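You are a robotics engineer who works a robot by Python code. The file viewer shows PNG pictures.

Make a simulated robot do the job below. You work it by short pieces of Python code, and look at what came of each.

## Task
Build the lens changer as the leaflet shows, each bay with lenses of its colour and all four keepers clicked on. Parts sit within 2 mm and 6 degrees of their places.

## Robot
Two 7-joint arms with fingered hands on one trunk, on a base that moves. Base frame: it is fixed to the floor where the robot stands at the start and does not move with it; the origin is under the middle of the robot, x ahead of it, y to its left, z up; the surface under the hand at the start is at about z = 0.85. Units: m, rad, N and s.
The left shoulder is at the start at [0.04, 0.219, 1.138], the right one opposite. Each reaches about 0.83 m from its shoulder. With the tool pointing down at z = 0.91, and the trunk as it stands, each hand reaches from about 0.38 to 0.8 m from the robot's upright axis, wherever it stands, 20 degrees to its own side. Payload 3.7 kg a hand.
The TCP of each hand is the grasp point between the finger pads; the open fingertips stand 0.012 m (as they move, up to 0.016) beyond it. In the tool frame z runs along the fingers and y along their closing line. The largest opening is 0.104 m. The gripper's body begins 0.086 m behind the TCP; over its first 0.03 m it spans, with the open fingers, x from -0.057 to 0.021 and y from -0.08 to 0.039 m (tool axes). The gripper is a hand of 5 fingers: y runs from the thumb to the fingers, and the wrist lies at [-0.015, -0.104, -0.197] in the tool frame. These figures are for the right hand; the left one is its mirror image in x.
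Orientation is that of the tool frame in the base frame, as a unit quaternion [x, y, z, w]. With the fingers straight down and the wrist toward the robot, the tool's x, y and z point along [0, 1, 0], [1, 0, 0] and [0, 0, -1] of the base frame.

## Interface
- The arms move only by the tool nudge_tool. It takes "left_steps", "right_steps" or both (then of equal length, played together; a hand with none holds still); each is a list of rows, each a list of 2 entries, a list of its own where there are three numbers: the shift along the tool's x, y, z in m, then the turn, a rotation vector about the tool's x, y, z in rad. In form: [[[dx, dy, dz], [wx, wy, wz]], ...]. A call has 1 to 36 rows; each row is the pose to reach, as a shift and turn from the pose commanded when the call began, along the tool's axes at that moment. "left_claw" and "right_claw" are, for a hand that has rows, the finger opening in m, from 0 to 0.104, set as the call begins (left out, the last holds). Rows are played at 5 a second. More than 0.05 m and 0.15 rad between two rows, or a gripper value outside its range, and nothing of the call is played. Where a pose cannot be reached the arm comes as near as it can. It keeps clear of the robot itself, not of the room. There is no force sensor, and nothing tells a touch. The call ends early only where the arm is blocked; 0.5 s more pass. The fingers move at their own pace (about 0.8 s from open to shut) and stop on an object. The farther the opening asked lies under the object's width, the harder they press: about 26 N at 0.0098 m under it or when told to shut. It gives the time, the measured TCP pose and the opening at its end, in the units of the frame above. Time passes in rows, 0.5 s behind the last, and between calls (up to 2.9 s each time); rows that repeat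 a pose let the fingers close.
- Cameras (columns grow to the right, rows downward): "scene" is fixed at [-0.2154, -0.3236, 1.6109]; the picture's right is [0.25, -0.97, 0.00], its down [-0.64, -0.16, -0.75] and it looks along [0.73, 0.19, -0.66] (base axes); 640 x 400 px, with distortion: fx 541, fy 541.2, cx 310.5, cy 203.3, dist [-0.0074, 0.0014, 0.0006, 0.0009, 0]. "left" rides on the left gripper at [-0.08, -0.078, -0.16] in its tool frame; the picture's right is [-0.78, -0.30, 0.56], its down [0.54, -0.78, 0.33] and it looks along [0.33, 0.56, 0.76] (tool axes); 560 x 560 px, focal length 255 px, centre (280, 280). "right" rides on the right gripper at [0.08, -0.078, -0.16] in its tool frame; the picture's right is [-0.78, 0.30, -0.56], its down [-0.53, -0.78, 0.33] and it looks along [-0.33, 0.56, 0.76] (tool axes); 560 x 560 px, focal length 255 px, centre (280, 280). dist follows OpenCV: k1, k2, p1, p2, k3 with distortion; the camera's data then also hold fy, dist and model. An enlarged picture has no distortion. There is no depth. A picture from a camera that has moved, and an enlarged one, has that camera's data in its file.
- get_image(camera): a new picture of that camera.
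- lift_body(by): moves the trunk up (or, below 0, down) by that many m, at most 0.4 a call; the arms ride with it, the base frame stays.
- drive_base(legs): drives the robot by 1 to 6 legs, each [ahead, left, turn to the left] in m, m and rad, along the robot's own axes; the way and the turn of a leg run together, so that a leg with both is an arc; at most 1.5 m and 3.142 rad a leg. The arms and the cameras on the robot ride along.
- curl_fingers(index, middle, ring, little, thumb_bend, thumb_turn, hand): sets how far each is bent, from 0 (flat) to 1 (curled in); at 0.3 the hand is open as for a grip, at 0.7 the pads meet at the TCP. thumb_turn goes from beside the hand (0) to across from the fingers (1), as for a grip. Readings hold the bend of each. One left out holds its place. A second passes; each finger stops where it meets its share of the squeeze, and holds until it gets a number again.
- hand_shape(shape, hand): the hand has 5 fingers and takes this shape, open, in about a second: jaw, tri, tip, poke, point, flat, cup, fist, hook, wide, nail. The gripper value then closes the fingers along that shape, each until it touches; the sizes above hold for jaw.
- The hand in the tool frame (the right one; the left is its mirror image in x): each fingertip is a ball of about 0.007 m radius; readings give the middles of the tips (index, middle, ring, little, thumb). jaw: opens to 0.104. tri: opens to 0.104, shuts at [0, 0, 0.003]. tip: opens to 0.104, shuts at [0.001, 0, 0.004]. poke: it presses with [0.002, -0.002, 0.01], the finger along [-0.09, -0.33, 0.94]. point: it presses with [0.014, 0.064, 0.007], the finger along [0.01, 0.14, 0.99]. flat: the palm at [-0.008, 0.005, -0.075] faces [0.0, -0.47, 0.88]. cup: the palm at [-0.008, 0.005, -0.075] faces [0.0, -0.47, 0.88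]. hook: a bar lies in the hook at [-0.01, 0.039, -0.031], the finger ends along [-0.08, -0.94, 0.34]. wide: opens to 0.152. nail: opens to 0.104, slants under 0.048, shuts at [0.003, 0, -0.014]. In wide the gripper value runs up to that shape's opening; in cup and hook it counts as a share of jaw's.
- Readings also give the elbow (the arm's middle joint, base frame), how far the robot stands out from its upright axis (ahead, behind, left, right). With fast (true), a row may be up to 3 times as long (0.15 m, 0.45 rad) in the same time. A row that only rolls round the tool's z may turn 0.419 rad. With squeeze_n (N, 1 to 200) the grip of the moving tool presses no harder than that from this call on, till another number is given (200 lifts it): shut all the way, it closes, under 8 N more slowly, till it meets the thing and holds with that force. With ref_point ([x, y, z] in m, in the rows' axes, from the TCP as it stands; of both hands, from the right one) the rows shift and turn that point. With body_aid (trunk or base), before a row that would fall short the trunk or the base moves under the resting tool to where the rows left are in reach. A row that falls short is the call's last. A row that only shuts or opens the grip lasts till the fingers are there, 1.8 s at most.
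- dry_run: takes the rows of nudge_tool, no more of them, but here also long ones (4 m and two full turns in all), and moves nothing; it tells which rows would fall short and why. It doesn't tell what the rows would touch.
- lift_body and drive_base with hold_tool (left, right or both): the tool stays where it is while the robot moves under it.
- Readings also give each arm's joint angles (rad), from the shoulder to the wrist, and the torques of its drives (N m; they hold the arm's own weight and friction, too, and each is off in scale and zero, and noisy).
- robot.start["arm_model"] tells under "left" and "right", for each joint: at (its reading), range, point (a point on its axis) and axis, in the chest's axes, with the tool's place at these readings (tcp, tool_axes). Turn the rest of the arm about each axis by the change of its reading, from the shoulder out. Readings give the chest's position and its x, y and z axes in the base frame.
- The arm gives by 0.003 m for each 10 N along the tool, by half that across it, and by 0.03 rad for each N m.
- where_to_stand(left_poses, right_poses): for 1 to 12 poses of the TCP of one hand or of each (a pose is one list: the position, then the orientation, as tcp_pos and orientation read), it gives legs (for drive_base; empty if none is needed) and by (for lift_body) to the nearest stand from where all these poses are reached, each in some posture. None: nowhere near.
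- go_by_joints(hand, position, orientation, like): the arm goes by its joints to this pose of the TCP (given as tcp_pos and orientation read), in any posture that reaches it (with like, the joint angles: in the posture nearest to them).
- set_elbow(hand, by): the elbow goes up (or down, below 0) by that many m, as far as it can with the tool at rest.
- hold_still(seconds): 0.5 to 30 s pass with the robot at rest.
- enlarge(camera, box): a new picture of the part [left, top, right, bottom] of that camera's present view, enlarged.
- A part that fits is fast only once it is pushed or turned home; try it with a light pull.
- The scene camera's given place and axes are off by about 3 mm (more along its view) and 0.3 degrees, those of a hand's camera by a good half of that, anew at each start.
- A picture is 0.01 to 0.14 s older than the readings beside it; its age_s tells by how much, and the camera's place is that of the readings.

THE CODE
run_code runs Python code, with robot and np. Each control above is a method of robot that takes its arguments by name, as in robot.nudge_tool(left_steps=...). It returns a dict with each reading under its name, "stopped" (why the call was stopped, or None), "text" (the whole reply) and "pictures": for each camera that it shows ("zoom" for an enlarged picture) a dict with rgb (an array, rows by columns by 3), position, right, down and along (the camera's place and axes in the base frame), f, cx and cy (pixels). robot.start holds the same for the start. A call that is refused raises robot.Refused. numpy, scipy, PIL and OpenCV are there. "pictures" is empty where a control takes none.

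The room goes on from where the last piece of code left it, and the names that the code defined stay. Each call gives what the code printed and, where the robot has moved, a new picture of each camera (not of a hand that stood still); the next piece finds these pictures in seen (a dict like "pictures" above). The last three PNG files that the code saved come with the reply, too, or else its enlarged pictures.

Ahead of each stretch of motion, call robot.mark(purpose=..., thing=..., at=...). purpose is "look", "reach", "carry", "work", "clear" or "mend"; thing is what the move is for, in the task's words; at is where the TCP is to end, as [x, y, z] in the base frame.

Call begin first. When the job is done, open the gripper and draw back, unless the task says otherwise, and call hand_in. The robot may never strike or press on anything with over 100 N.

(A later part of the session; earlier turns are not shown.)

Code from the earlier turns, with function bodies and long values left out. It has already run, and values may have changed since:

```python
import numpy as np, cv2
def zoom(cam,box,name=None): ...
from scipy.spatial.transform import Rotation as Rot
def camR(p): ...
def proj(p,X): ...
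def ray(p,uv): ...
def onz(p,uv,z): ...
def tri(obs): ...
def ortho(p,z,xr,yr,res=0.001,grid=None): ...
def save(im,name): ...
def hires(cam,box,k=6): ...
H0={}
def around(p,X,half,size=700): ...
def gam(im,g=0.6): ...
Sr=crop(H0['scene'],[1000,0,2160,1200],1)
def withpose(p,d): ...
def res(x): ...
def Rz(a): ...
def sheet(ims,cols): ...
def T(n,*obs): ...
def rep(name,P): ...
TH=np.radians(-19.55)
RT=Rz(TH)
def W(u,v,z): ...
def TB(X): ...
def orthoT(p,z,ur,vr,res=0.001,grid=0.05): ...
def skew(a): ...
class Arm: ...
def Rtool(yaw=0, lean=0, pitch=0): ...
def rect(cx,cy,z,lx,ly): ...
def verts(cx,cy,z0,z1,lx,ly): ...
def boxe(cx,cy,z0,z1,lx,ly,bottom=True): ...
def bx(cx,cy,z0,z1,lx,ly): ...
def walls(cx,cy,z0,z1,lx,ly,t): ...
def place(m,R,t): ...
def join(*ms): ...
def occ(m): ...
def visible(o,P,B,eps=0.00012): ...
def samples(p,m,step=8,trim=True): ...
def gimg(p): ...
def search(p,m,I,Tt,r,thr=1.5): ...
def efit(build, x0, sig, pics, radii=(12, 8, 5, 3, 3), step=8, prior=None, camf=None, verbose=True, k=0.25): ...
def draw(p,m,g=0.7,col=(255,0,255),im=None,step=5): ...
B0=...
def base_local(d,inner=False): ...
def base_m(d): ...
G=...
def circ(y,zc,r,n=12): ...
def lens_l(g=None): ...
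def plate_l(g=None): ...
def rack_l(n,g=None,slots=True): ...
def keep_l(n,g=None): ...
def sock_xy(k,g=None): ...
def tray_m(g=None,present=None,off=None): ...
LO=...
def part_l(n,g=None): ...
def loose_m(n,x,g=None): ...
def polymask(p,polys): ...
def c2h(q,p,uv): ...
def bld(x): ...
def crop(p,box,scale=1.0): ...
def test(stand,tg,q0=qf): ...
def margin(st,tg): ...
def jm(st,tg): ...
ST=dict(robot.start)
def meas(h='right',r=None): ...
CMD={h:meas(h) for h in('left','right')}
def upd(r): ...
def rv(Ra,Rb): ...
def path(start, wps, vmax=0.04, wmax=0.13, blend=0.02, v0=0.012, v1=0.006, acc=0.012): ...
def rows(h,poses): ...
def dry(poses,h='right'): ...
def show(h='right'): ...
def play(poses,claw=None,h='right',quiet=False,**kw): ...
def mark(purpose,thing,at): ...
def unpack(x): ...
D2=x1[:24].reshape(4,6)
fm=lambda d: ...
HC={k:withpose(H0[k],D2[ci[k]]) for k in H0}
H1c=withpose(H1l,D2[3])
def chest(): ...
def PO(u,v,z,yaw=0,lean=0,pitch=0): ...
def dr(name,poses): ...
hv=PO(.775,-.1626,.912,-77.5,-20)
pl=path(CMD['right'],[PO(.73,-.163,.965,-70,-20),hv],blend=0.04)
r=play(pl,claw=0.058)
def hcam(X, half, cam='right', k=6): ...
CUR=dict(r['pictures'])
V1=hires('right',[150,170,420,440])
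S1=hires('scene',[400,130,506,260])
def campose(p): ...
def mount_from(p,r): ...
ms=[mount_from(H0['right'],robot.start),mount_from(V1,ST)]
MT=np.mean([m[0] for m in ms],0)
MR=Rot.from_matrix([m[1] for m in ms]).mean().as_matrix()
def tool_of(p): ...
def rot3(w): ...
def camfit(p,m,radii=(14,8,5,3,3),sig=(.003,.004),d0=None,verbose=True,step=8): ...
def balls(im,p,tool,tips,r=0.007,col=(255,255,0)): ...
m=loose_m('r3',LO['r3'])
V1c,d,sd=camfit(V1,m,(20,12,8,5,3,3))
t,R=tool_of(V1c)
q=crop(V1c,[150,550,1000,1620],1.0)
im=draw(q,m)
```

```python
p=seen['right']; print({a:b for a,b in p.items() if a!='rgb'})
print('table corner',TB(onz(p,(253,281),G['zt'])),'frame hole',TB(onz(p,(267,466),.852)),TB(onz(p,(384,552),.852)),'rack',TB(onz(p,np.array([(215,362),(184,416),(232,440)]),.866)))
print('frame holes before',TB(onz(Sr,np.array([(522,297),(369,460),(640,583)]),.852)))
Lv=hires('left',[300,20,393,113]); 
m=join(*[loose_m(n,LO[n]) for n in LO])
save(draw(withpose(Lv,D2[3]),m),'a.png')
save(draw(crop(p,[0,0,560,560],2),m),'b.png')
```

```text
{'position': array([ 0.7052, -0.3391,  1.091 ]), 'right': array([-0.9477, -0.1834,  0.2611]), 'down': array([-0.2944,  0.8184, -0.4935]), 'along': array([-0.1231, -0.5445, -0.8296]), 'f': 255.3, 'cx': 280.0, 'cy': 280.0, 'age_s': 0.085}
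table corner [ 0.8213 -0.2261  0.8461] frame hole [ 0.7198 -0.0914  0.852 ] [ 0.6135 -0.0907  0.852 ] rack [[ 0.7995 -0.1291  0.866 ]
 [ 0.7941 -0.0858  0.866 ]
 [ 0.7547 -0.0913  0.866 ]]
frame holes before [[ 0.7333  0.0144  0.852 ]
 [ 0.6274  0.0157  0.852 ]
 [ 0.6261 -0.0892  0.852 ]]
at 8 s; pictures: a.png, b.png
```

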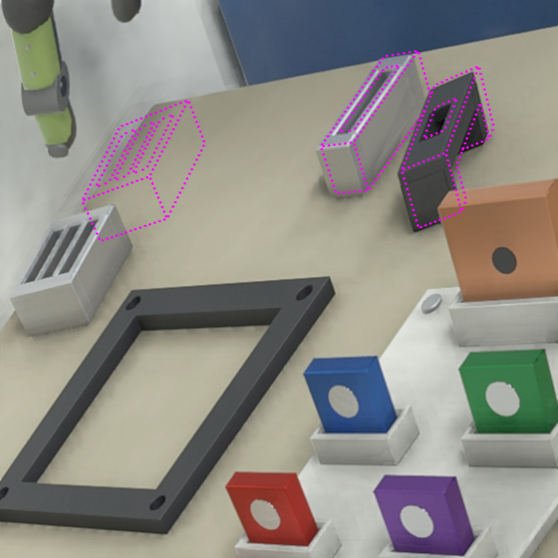

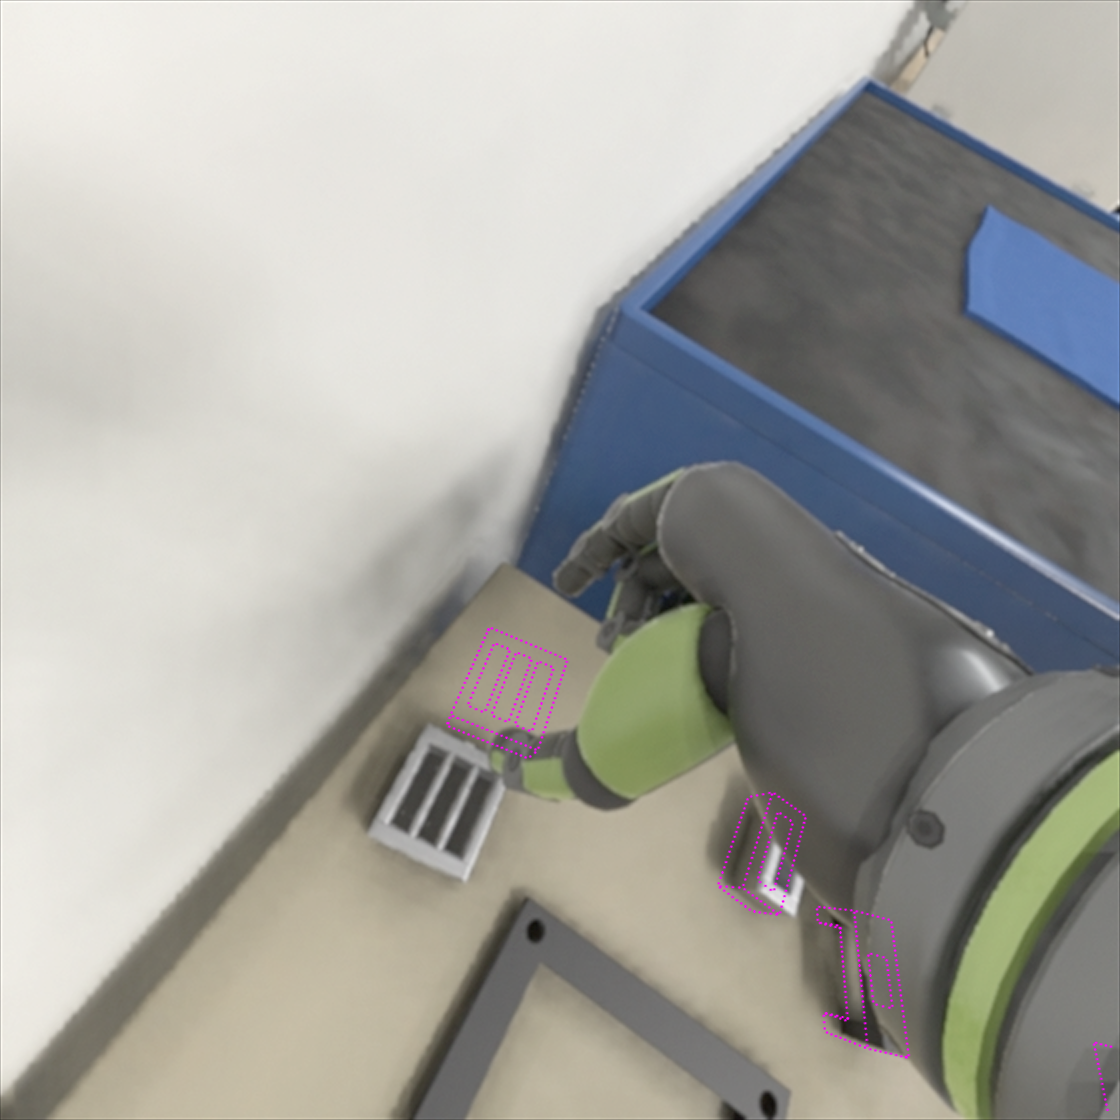

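```python
def frame_l(f):
    S=boxe(0,0,0,f[3],f[4],f[4])+rect(0,0,f[3],f[5],f[5])
    return np.array(S),walls(0,0,0,f[3],f[4],f[4],(f[4]-f[5])/2)
def frame_m(f): return place(frame_l(f),Rz(TH+f[2]),W(f[0],f[1],G['zt']))
FR,_=efit(frame_m,[.675,-.037,0,.006,.122,.09],[.005,.005,.03,.002,.003,.003],[HC['left'],HC['right'],H1c],(16,10,6,3,3)); print(FR)
L2=hires('left',[280,0,560,260])
L2c,d,sd=camfit(L2,join(tray_m(),base_m(B0)),(12,8,5,3,3),d0=D2[3]); print(d,D2[3])
a=onz(p,np.array([(215,362),(184,416),(232,440)]),.866); c=(a[0]+a[2])/2; print(TB(c))
def fit_loose(n,pics,x0=None,radii=(10,6,4,3),others=None,verbose=True):
    x0=x0 or LO[n]
    f=lambda x:join(loose_m(n,[x[0],x[1],np.degrees(x[2])]),*([occ(others)] if others else []))
    x,sd=efit(f,[x0[0],x0[1],np.radians(x0[2])],[.005,.005,.1],pics,radii,6,verbose=verbose); return [x[0],x[1],np.degrees(x[2])]
def uvy(x): return np.r_[TB([x[0],x[1],0])[:2]*1000,x[2]-np.degrees(TH)].round(1)
n3=fit_loose('r3',[L2c],[*W(.783,-.110,0)[:2],97+np.degrees(TH)],(14,10,6,4,3)); print('r3',uvy(n3))
for n in('r1','k1','r2','r4','k2','k3'): print(n,uvy(fit_loose(n,[L2c],others=tray_m(),verbose=False)),uvy(LO[n]))
F2,_=efit(frame_m,FR,[.005,.005,.03,0,0,0],[L2c],(10,6,3,3)); print(F2)
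m=join(frame_m(FR),loose_m('r3',n3),*[loose_m(n,LO[n]) for n in LO if n!='r3'])
q=crop(L2c,[0,0,900,750],1.3); im=draw(q,m); balls(im,q,tool_of(V1),[ST['right_fingertips'][0],ST['right_fingertips'][4]]); save(im,'a.png')
V2=hires('right',[170,265,420,560]); save(draw(crop(V2,[0,0,1500,1770],0.6),m),'b.png')
print(ST['robot x, y, heading'],ST['chest position'])
```

```text
fit: n [(557, 557), (420, 423), (262, 264)] med|e| 0.26 px, inl 0.96
[ 0.6736 -0.037  -0.0153  0.0069  0.1208  0.0907]
  fit: n [(2784, 2911)] med|e| 0.34 px, inl 0.87
[-0.0015  0.002   0.0017 -0.0002  0.0013  0.0015] [-0.0017  0.0028  0.0012  0.0006 -0.0018  0.0023]
[ 0.7771 -0.1102  0.866 ]
  fit: n [(135, 136)] med|e| 0.53 px, inl 0.99
r3 [ 782.  -108.3   98.9]
r1 [ 643.6 -169.1   88.4] [ 643.3 -168.9   88.2]
k1 [ 590.1 -147.   108.6] [ 590.2 -147.2  108.6]
r2 [ 436.8 -177.    11.7] [ 436.6 -176.8   11.3]
r4 [ 292.7 -130.   121.2] [ 292.4 -129.6  121. ]
k2 [355.7 330.8   9.7] [355.8 330.7   9.6]
k3 [650.3 116.6  58.2] [650.5 116.6  58.1]
  fit: n [(263, 264)] med|e| 0.26 px, inl 0.99
[ 0.6732 -0.0368 -0.0158  0.0069  0.1208  0.0907]
[-0.0018, -0.0005, -0.002] [0.0008, -0.0003, 1.1373]
at 8 s; pictures: a.png, b.png
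```

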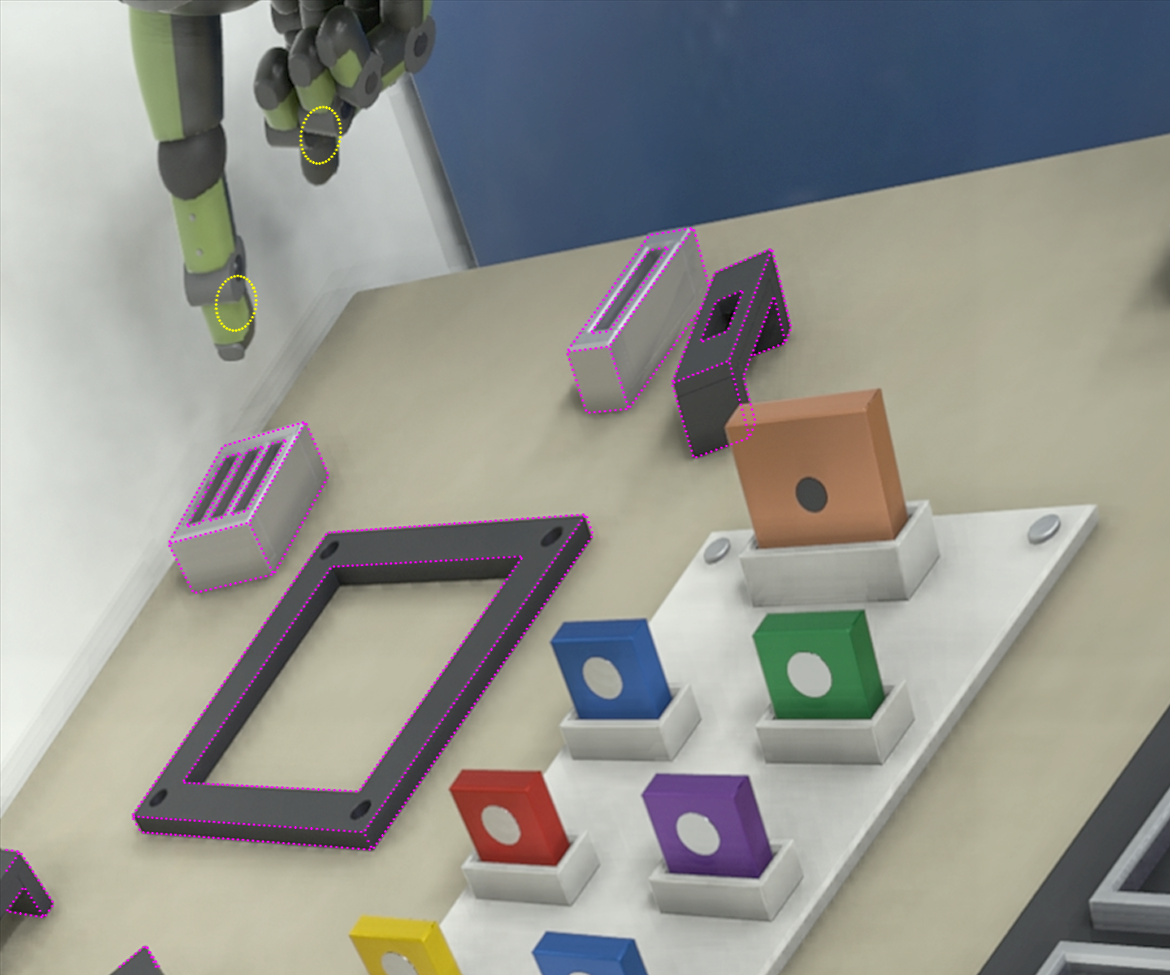

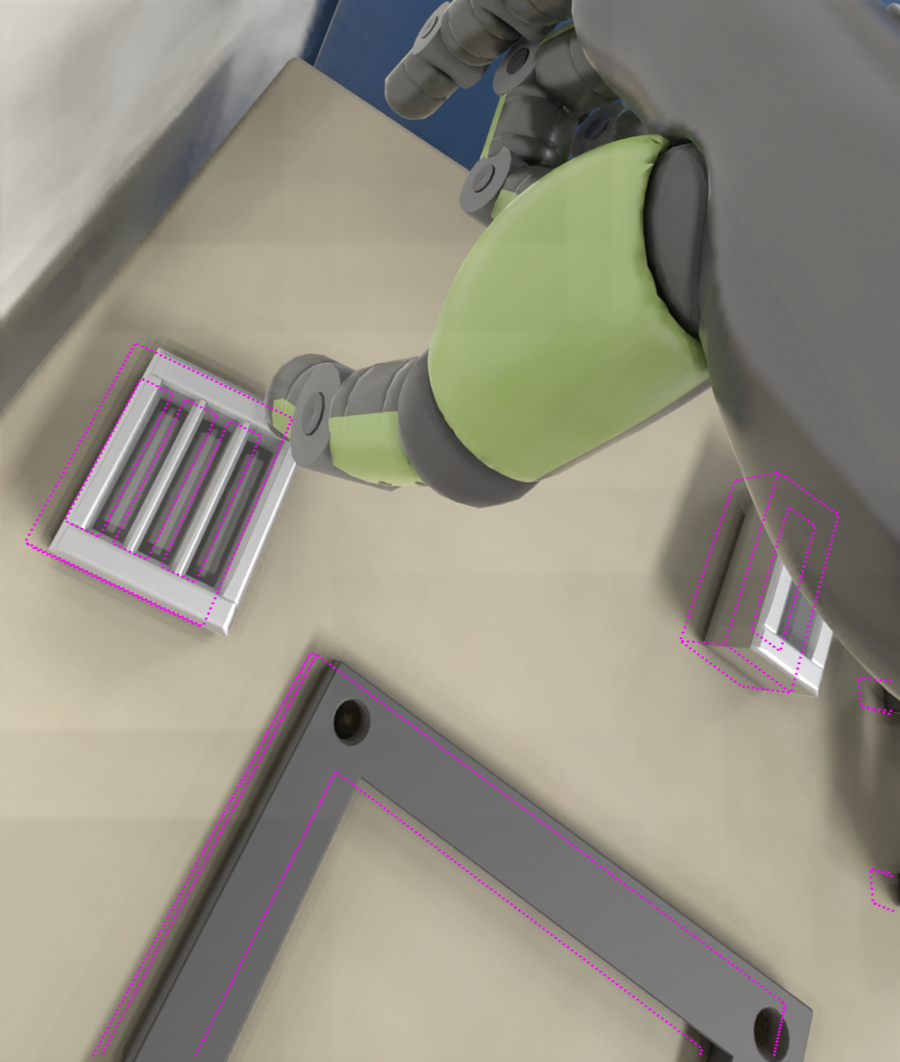

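```python
LO['r3']=n3
def handmask(p):
    # fixed part of the right hand (palm, wrist), in raw pixels
    P=np.array([(330,232),(370,228),(425,262),(510,325),(560,328),(560,560),(455,560),(427,455),(385,420),(362,378),(345,305),(327,275)],float)
    return polymask(p,[(P-280)*p['f']/255.3+[p['cx'],p['cy']]])
def capsule_mask(p,segs):
    m=np.zeros(p['rgb'].shape[:2],np.uint8)
    for a,b,r in segs:
        for t in np.linspace(0,1,8):
            X=a+(b-a)*t; d=X-p['position']; d/=np.linalg.norm(d); e1=np.cross(d,[0.1,0,1.]); e1/=np.linalg.norm(e1); e2=np.cross(d,e1)
            an=np.linspace(0,2*np.pi,20); cv2.fillPoly(m,[proj(p,X+r*(np.outer(np.cos(an),e1)+np.outer(np.sin(an),e2))).round().astype(np.int32)],1)
    return m>0
def setmask(p,tips=None):
    tips=np.array(tips if tips is not None else ST['right_fingertips']); t,R=tool_of(p); w=lambda x:t+R@np.array(x)
    i,th=tips[0],tips[4]
    segs=[(w(th+[0,0,.001]),w(th+[0,-.007,-.018]),.0085),(w(th+[0,-.007,-.018]),w([0,th[1]*.4-.03,-.05]),.0105),(w([0,th[1]*.4-.03,-.05]),w([0,-.04,-.09]),.018),
          (w(i+[0,0,.001]),w(i+[.002,.008,-.018]),.0085),(w(i+[.002,.008,-.018]),w([.008,i[1]*.35+.03,-.045]),.0105),(w([.008,i[1]*.35+.03,-.045]),w([.01,.03,-.08]),.012),
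          (w([-.01,.012,-.028]),w([-.01,.03,-.04]),.011),(w([-.01,.012,-.028]),w([-.04,.0,-.045]),.012)]
    p['mask']=handmask(p)|capsule_mask(p,segs); return p
setmask(V2)
m=join(frame_m(FR),*[loose_m(n,LO[n]) for n in LO])
V2c,d,sd=camfit(V2,m,(16,10,6,4,3),sig=(.006,.01),d0=np.r_[W(.0058,-.001,0),0,0,0]); print(TB(d[:3])*1000,TB(d[3:])*1000,sd*1000)
t,R=tool_of(V2c); print(TB(t)*1000,TB(tool_of(V2)[0])*1000)
n3b=fit_loose('r3',[V2c,L2c],radii=(5,3,3)); print(uvy(n3b),uvy(n3))
im=draw(V2c,m); im[V2['mask']]=(im[V2['mask']]*0.75).astype(np.uint8); save(cv2.resize(im,None,fx=.6,fy=.6,interpolation=cv2.INTER_AREA),'b.png')
q=crop(L2c,[50,0,400,350],2.5); im=draw(q,m); balls(im,q,(t,R),ST['right_fingertips']); save(im,'a.png')
```

```text
fit: n [(735, 1145)] med|e| 0.62 px, inl 0.86
[ 7.6721 -1.233  -1.989 ] [-0.84   10.3932  4.1782] [0.3197 0.4837 0.2192 2.0264 1.4475 0.4633]
[ 781.0449 -165.5691  912.8515] [ 774.8671 -164.1717  914.7322]
  fit: n [(443, 555), (134, 135)] med|e| 0.38 px, inl 0.95
[ 782.  -108.3   98.8] [ 782.  -108.3   98.9]
at 8 s; pictures: b.png, a.png
```

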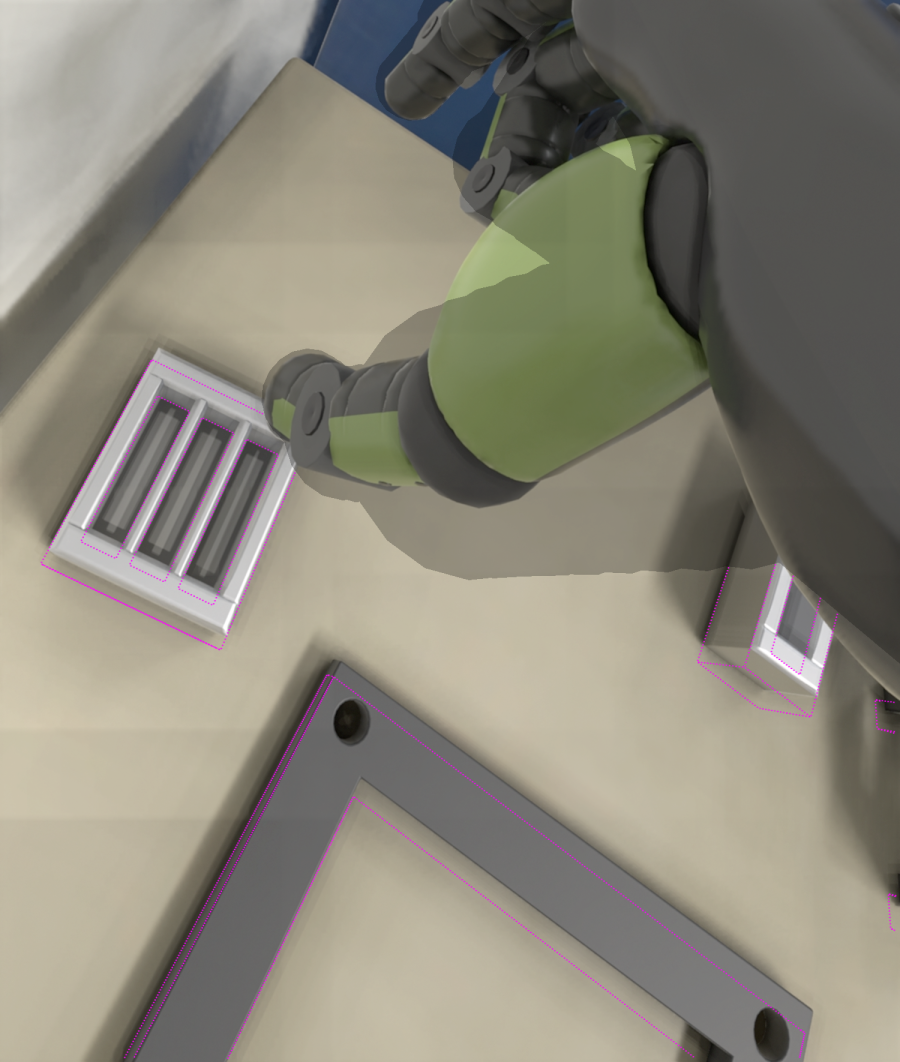

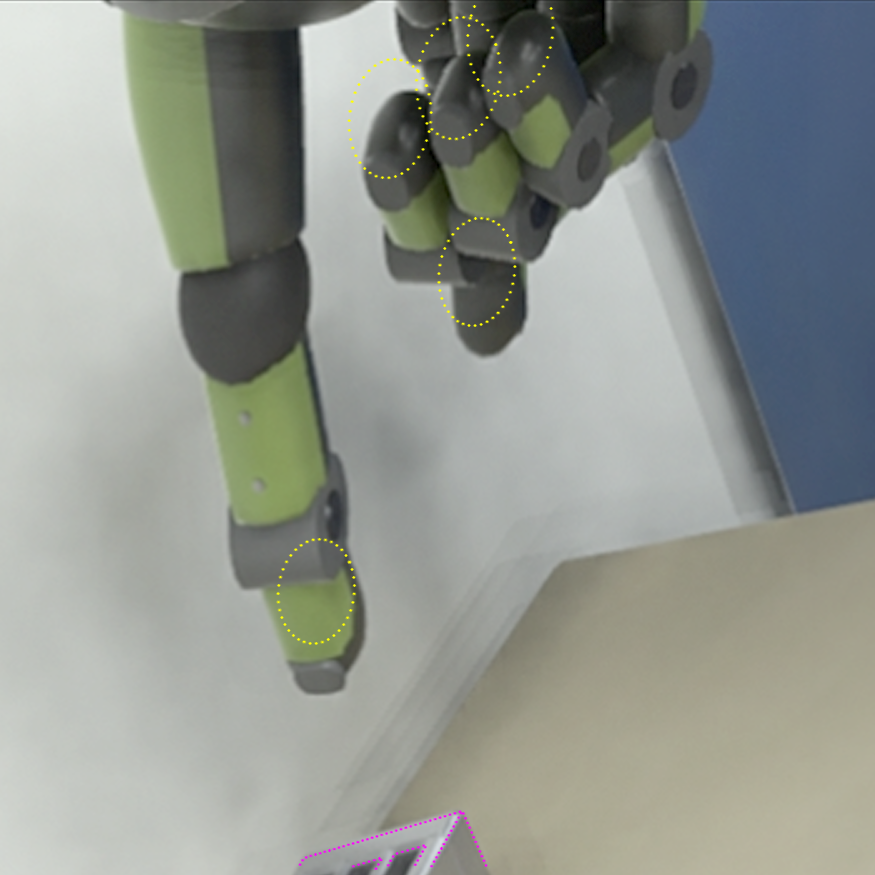

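```python
def coarse(p,m,rng=70,stepx=2,step=10):
    I,Tt=samples(p,m,step); S=m[0]; P=S[I,0]+(S[I,1]-S[I,0])*Tt[:,None]; q=proj(p,P)
    d=proj(p,S[I,1])-proj(p,S[I,0]); d/=np.linalg.norm(d,axis=1)[:,None]+1e-9; n=np.c_[-d[:,1],d[:,0]]
    im=cv2.GaussianBlur(gimg(p),(0,0),1.8); gx=cv2.Sobel(im,cv2.CV_32F,1,0)/8; gy=cv2.Sobel(im,cv2.CV_32F,0,1)/8
    Jxx=(gx*gx).mean(2);Jyy=(gy*gy).mean(2);Jxy=(gx*gy).mean(2)
    if p.get('mask') is not None:
        for J in(Jxx,Jyy,Jxy): J[p['mask']]=0
    h,w=Jxx.shape; sh=np.arange(-rng,rng+1,stepx); sc=np.zeros((len(sh),len(sh)))
    for a,dy in enumerate(sh):
        Y=np.clip((q[:,1]+dy).astype(int),0,h-1)[None,:]; X=np.clip((q[None,:,0]+sh[:,None]).astype(int),0,w-1)
        xx,yy,xy=Jxx[Y,X],Jyy[Y,X],Jxy[Y,X]; gn=xx*n[:,0]**2+yy*n[:,1]**2+2*xy*n[:,0]*n[:,1]; gt=xx+yy-gn
        sc[a]=np.sqrt(np.clip(np.sqrt(np.maximum(gn,0))-np.sqrt(np.maximum(gt,0)),0,10)).mean(1)
    a,b=np.unravel_index(sc.argmax(),sc.shape); s=np.array([sh[b],sh[a]],float)
    Pc=P.mean(0); dep=(Pc-p['position'])@p['along']; X1=p['position']+ray(p,proj(p,Pc)+s)*np.linalg.norm(Pc-p['position'])
    return X1-Pc,s,sc.max()   # shift of the model that explains the picture
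def locate(p,m,rng=60,verbose=True,sig=(.006,.008),radii=(10,7,5,3,3)):
    dX,s,sc=coarse(p,m,rng)
    pc,d,sd=camfit(p,m,radii,sig=sig,d0=np.r_[-dX,0,0,0],verbose=verbose)
    if verbose: print('  coarse',s,round(sc,2),'tool off (vision-reading) mm',(TB(tool_of(pc)[0]-tool_of(p)[0])*1000).round(2),'rot deg',np.degrees(TB(d[3:])).round(2),'sd',(sd[:3]*1000).round(2))
    return pc
def setmask(p,tips=None):
    tips=np.array(tips if tips is not None else ST['right_fingertips']); t,R=tool_of(p); w=lambda x:t+R@np.array(x)
    i,th=tips[0],tips[4]; ty=th[1]
    segs=[(w(th+[0,0,.001]),w(th+[0,-.008,-.016]),.0085),(w(th+[0,-.008,-.016]),w([0,ty*.6-.021,-.042]),.0105),(w([0,ty*.6-.019,-.05]),w([0,-.03,-.085]),.016),
          (w(i+[0,0,.001]),w(i+[.002,.008,-.018]),.0085),(w(i+[.002,.008,-.018]),w([.006,i[1]*.5+.025,-.045]),.0105),(w([.006,i[1]*.5+.025,-.045]),w([.008,.03,-.08]),.012),
          (w([-.01,.006,-.028]),w([-.01,.03,-.04]),.011),(w([-.01,.006,-.028]),w([-.04,.0,-.045]),.012)]
    p['mask']=handmask(p)|capsule_mask(p,segs); return p
setmask(V2)
V2c=locate(V2,m); t,R=tool_of(V2c)
n3b=fit_loose('r3',[V2c,L2c],radii=(5,3,3)); print(uvy(n3b),uvy(n3))
def view(p,m,name,s=.6):
    im=draw(p,m,step=int(5/s))
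    if p.get('mask') is not None: im[p['mask']]=(im[p['mask']]*0.8).astype(np.uint8)
    save(cv2.resize(im,None,fx=s,fy=s,interpolation=cv2.INTER_AREA) if s!=1 else im,name)
view(V2c,m,'b.png')
q=crop(L2c,[50,0,400,350],2.); im=draw(q,m); balls(im,q,(t,R),ST['right_fingertips']); save(im,'a.png')
```

```text
fit: n [(1037, 1121)] med|e| 0.66 px, inl 0.85
  coarse [40.  8.] 1.82 tool off (vision-reading) mm [ 4.75  1.63 -1.67] rot deg [ 0.02 -0.11 -0.08] sd [0.21 0.3  0.16]
  fit: n [(437, 530), (134, 135)] med|e| 0.55 px, inl 0.83
[ 781.9 -108.2   98.4] [ 782.  -108.3   98.9]
at 8 s; pictures: b.png, a.png
```

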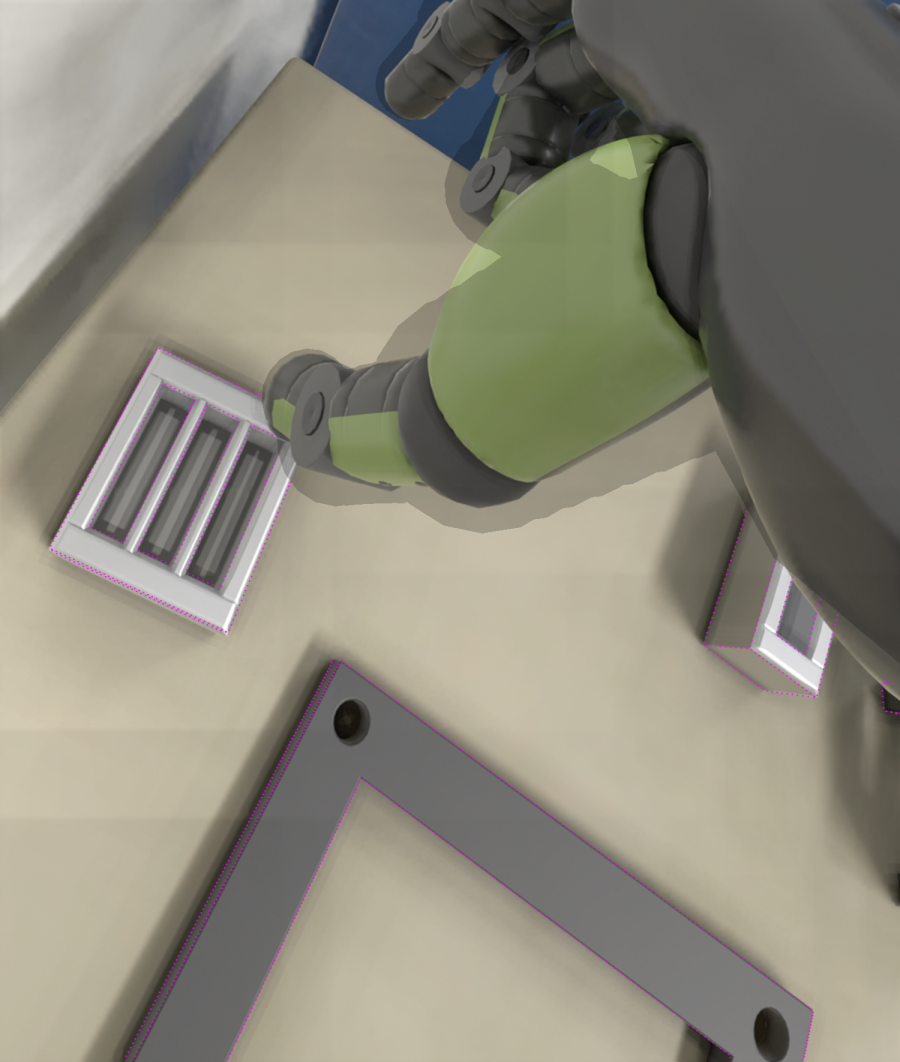

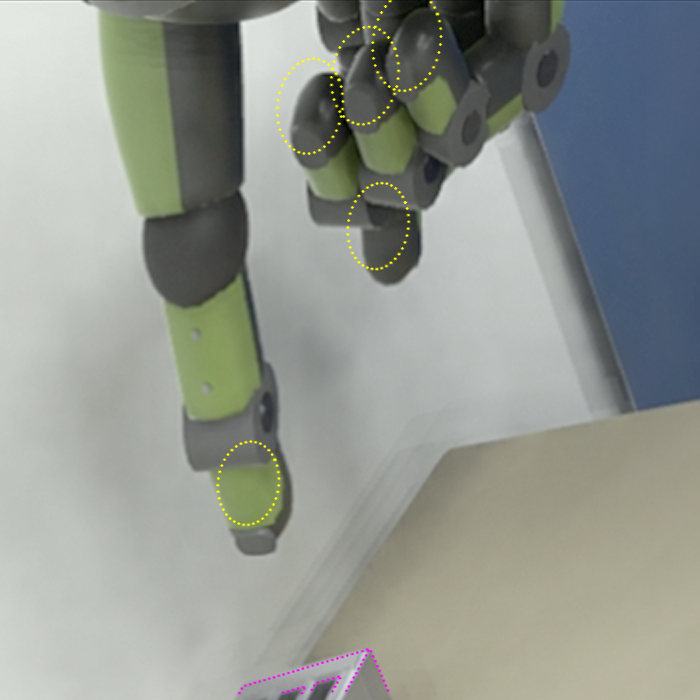

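```python
qR=crop(V2c,[50,0,900,1070],1.0); im=gam(qR['rgb'],.6).copy(); 
qL=crop(L2c,[130,60,300,300],4.); imL=gam(qL['rgb'],.6).copy()
uvRi=np.array([662+150,167+550.])+[(150-170)*6,(170-265)*6]; uvRt=np.array([480+150,680+550.])+[(150-170)*6,(170-265)*6]
Xi,e=tri([(V2c,uvRi),(L2c,np.array([391,243])/2+[50,0])]); print('index',R.T@(Xi-t)*1000,e,ST['right_fingertips'][0])
Xt,e=tri([(V2c,uvRt),(L2c,np.array([257,503])/2+[50,0])]); print('thumb',R.T@(Xt-t)*1000,e,ST['right_fingertips'][4])
tips=[R.T@(Xi-t),R.T@(Xt-t)]
balls(im,qR,(t,R),tips,0.0068); balls(imL,qL,(t,R),tips,0.0068)
save(sheet([im,imL],2),'a.png')
```

```text
index [-1.4984 37.9598  7.3988] [array([-1.5,  1. ]), array([ 0.3, -0.7])] [0.0009, 0.0369, 0.0037]
thumb [ -1.4804 -36.1566   7.2759] [array([-1.4,  0.8]), array([ 0.3, -0.4])] [-0.0002, -0.0367, 0.003]
at 8 s; pictures: a.png
```

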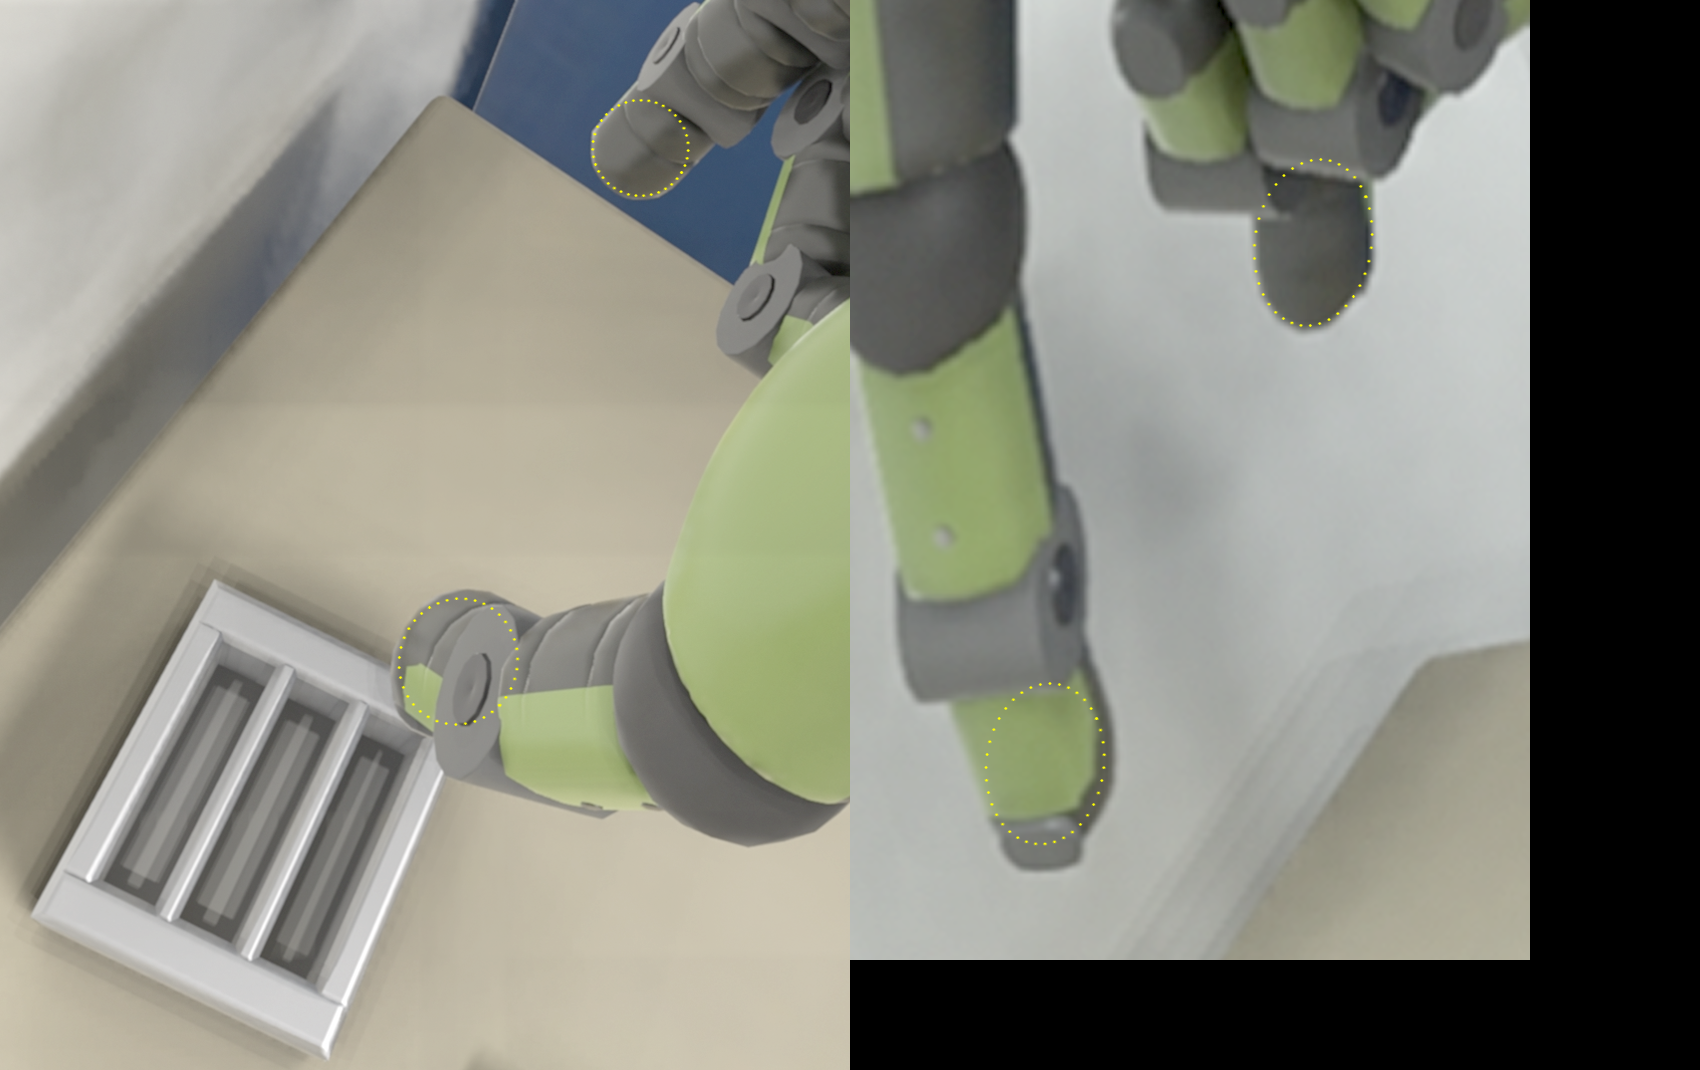

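```python
PCV=np.array([-.0015,.0009,.0073])
OFF={'p':np.zeros(3),'R':np.eye(3)}; VIEWS=[]
def set_off(pc,praw=None):
    t,R=tool_of(pc); p0,R0=CMD['right']; OFF['p']=t-p0; OFF['R']=R@R0.T
    VIEWS.append(dict(t=t,R=R,cmd=CMD['right'],read=tool_of(praw) if praw is not None else meas(),q=ST['right_joint angles'],time=ST['t']))
    print('  OFF mm',(TB(OFF['p'])*1000).round(2),'deg',np.degrees(TB(Rot.from_matrix(OFF['R']).as_rotvec())).round(2))
def tocmd(T): return (T[0]-OFF['p'],OFF['R'].T@T[1])
def pinch_pose(X,R): return (np.asarray(X)-R@PCV,R)
def up(T,dz,du=0,dv=0): return (T[0]+W(du,dv,dz),T[1])
LO['r3']=n3b; set_off(V2c,V2)
def grasp_loose(n,hz,lean,flip):
    x=LO[n]; yaw=x[2]-np.degrees(TH)+flip
    return pinch_pose(np.array([x[0],x[1],G['zt']+hz]),Rtool(yaw,lean))
Tg=tocmd(grasp_loose('r3',.0155,-20,-180)); print(TB(Tg[0]))
mark('reach','3-slot rack for the green bay',Tg[0])
pl=path(CMD['right'],[up(Tg,.036),Tg],blend=0.012,v1=0.004)
r=play(pl)
V=setmask(hires('right',[200,250,420,470])); m=join(frame_m(FR),*[loose_m(n,LO[n]) for n in LO])
Vc=locate(V,m); set_off(Vc,V); t,R=tool_of(Vc); print('pinch',TB(t+R@PCV)*1000,uvy(LO['r3']))
view(Vc,m,'a.png',.7)
```

```text
OFF mm [4.61 0.06 1.06] deg [-0.03  0.13  0.14]
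[ 0.7761 -0.1075  0.8679]
t 9.8 right uvz [ 775.7951 -107.4932  869.6   ] err [-0.3239  0.0468  1.709 ] rot err deg [-0.31 -0.08 -0.04] gap 0.0569 q [ 1.38  0.28 -1.39  0.52 -2.5   1.5  -0.96]
  fit: n [(649, 661)] med|e| 0.58 px, inl 0.80
  coarse [46. 14.] 1.59 tool off (vision-reading) mm [ 6.01  0.44 -1.82] rot deg [ 0.27  0.53 -0.53] sd [0.39 0.39 0.16]
  OFF mm [ 5.01 -0.43  0.34] deg [ 0.08  0.48 -0.52]
pinch [ 782.2841 -108.698   860.8483] [ 781.9 -108.2   98.4]
at 10 s; pictures: scene, right, a.png
```

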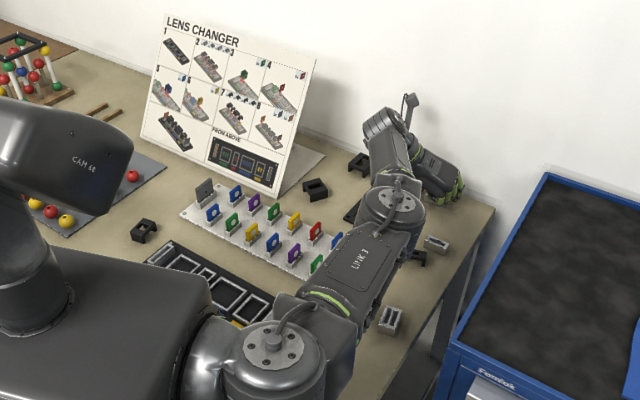

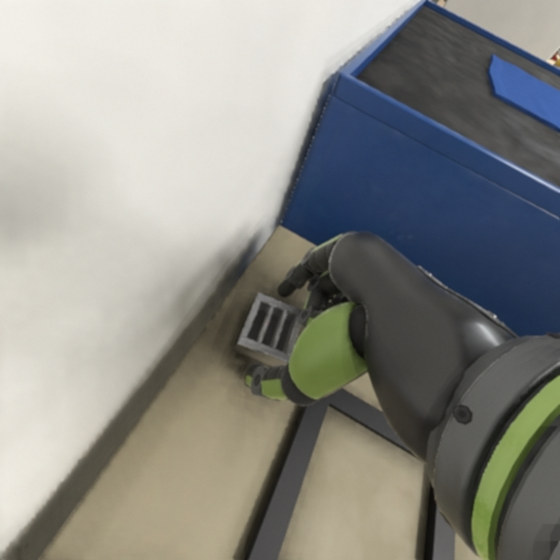

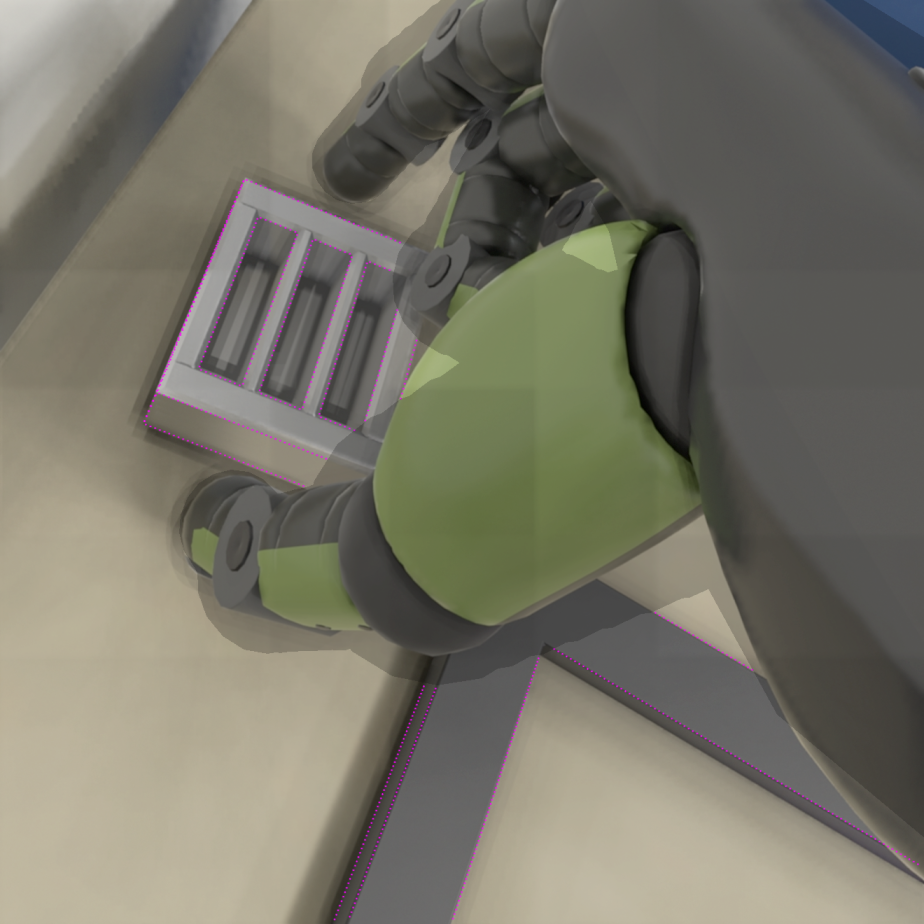

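```python
r=play([CMD['right']],claw=0.0,squeeze_n=15)
print(ST['right_fingertips'],ST['right_bend'])
V=setmask(hires('right',[215,265,395,445]))
def pose6(x,R0,t0): return rot3(x[3:6])@R0,t0+x[:3]
def fit_part(p,ml,R0,t0,others=None,sig=(.003,.05),radii=(10,7,5,3,3),rng=0,verbose=True,extra=()):
    x0=np.zeros(6)
    f=lambda x:join(place(ml,*pose6(x,R0,t0)),*([occ(others)] if others else []))
    if rng: x0[:3]=coarse(p,f(x0),rng)[0]
    s=np.r_[np.ones(3)*sig[0],np.ones(3)*sig[1]]
    x,sd=efit(f,x0,s,[p]+list(extra),radii,6,prior=np.zeros(6),verbose=verbose)
    R,t=pose6(x,R0,t0); return R,t,sd
def eul(R): return np.degrees(Rot.from_matrix(RT.T@R).as_euler('xyz')).round(2)
Vc=locate(V,join(frame_m(FR)),rng=70)
x=LO['r3']; Rp,tp,sd=fit_part(Vc,rack_l(3),Rz(np.radians(x[2])),np.array([x[0],x[1],G['zt']]),rng=30); print(TB(tp)*1000,eul(Rp),sd)
view(Vc,join(frame_m(FR),place(rack_l(3),Rp,tp)),'a.png',.8)
```

```text
t 11.3 right uvz [ 775.9501 -107.332   869.4   ] err [-0.1689  0.208   1.509 ] rot err deg [-0.34  0.03 -0.05] gap 0.0377 q [ 1.38  0.28 -1.39  0.52 -2.5   1.5  -0.96]
[[-0.0002, 0.0251, 0.0038], [-0.0084, -0.0035, -0.0522], [-0.0262, -0.007, -0.0603], [-0.0356, -0.0085, -0.0647], [-0.0001, -0.0273, 0.0031]] [0.55, 0.96, 0.98, 0.99, 0.55, 1.0]
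  fit: n [(152, 210)] med|e| 0.04 px, inl 0.93
  coarse [48. 32.] 1.73 tool off (vision-reading) mm [7.66 0.17 3.56] rot deg [-0.06 -0.06 -0.2 ] sd [1.   1.57 1.05]
  fit: n [(399, 400)] med|e| 0.25 px, inl 0.92
[ 783.4383 -108.4297  852.2399] [-0.21 -0.13 98.42] [0.     0.0001 0.0002 0.0034 0.002  0.0013]
at 11 s; pictures: scene, right, a.png
```

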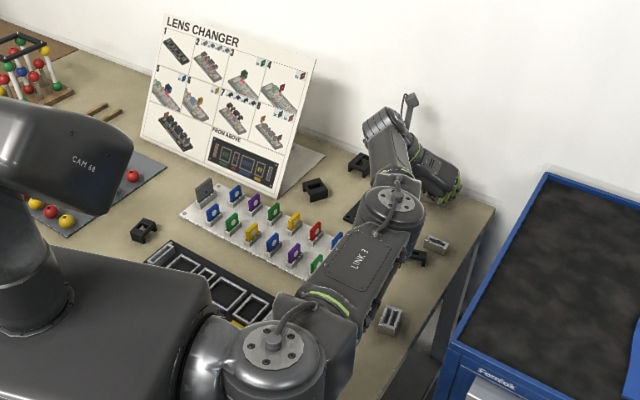

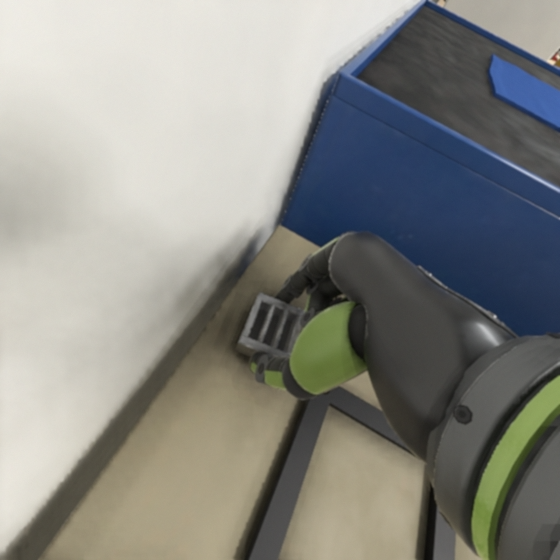

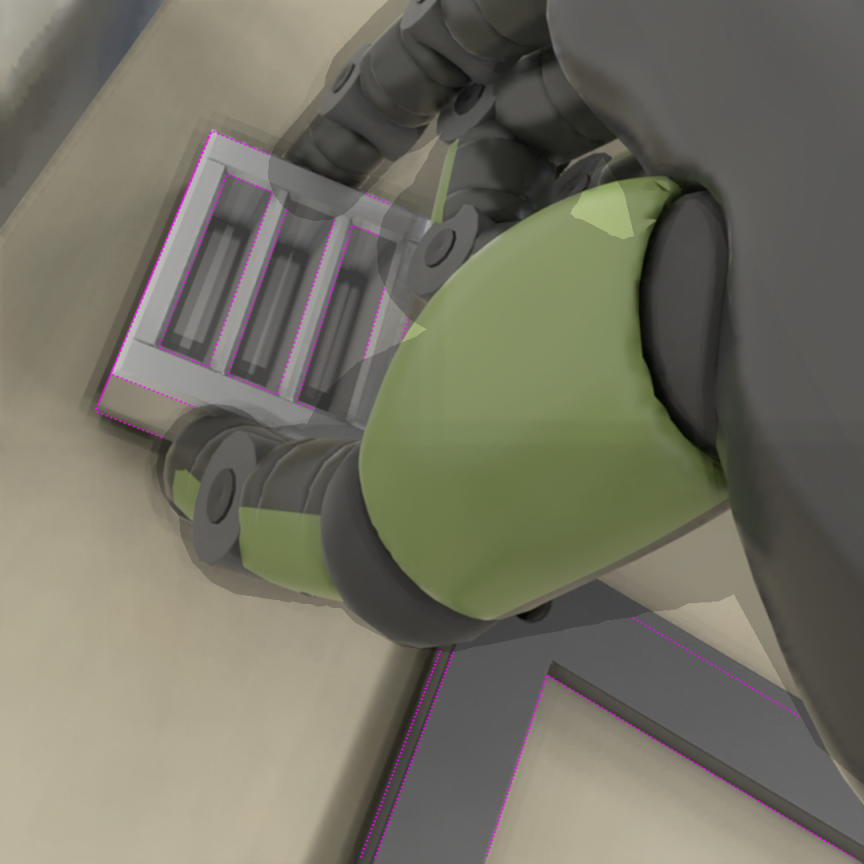

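```python
t,R=tool_of(V)
DV=np.array([-.0019,.0008,.0039])
Rp,tp,sd=fit_part(V,rack_l(3),Rz(np.radians(x[2])),np.array([x[0],x[1],G['zt']])-W(.005,0,-.002),rng=30)
print('rack in tool',R.T@(tp+Rp@[0,0,.0155]-t)*1000,eul(Rp))
im=draw(V,place(rack_l(3),Rp,tp)); balls(im,V,(t,R),[np.array(ST['right_fingertips'][i])+DV for i in(0,4)]); save(im[:800,:700],'a.png')
Lz=hires('left',[285,25,378,118]); Lc=locate(Lz,join(frame_m(FR),loose_m('r1',LO['r1']),loose_m('k1',LO['k1'])),rng=20,sig=(.002,.003))
q=crop(Lc,[0,60,280,340],3); im=draw(q,loose_m('r3',LO['r3'])); save(im,'b.png')
```

```text
fit: n [(399, 400)] med|e| 0.26 px, inl 0.92
rack in tool [-1.5674  0.4002  5.3337] [-0.15 -0.2  98.62]
  fit: n [(407, 419)] med|e| 0.28 px, inl 0.99
  coarse [0. 0.] 2.4 tool off (vision-reading) mm [-0.8   1.32  1.43] rot deg [0.01 0.06 0.  ] sd [1.15 0.85 1.12]
at 11 s; pictures: a.png, b.png
```

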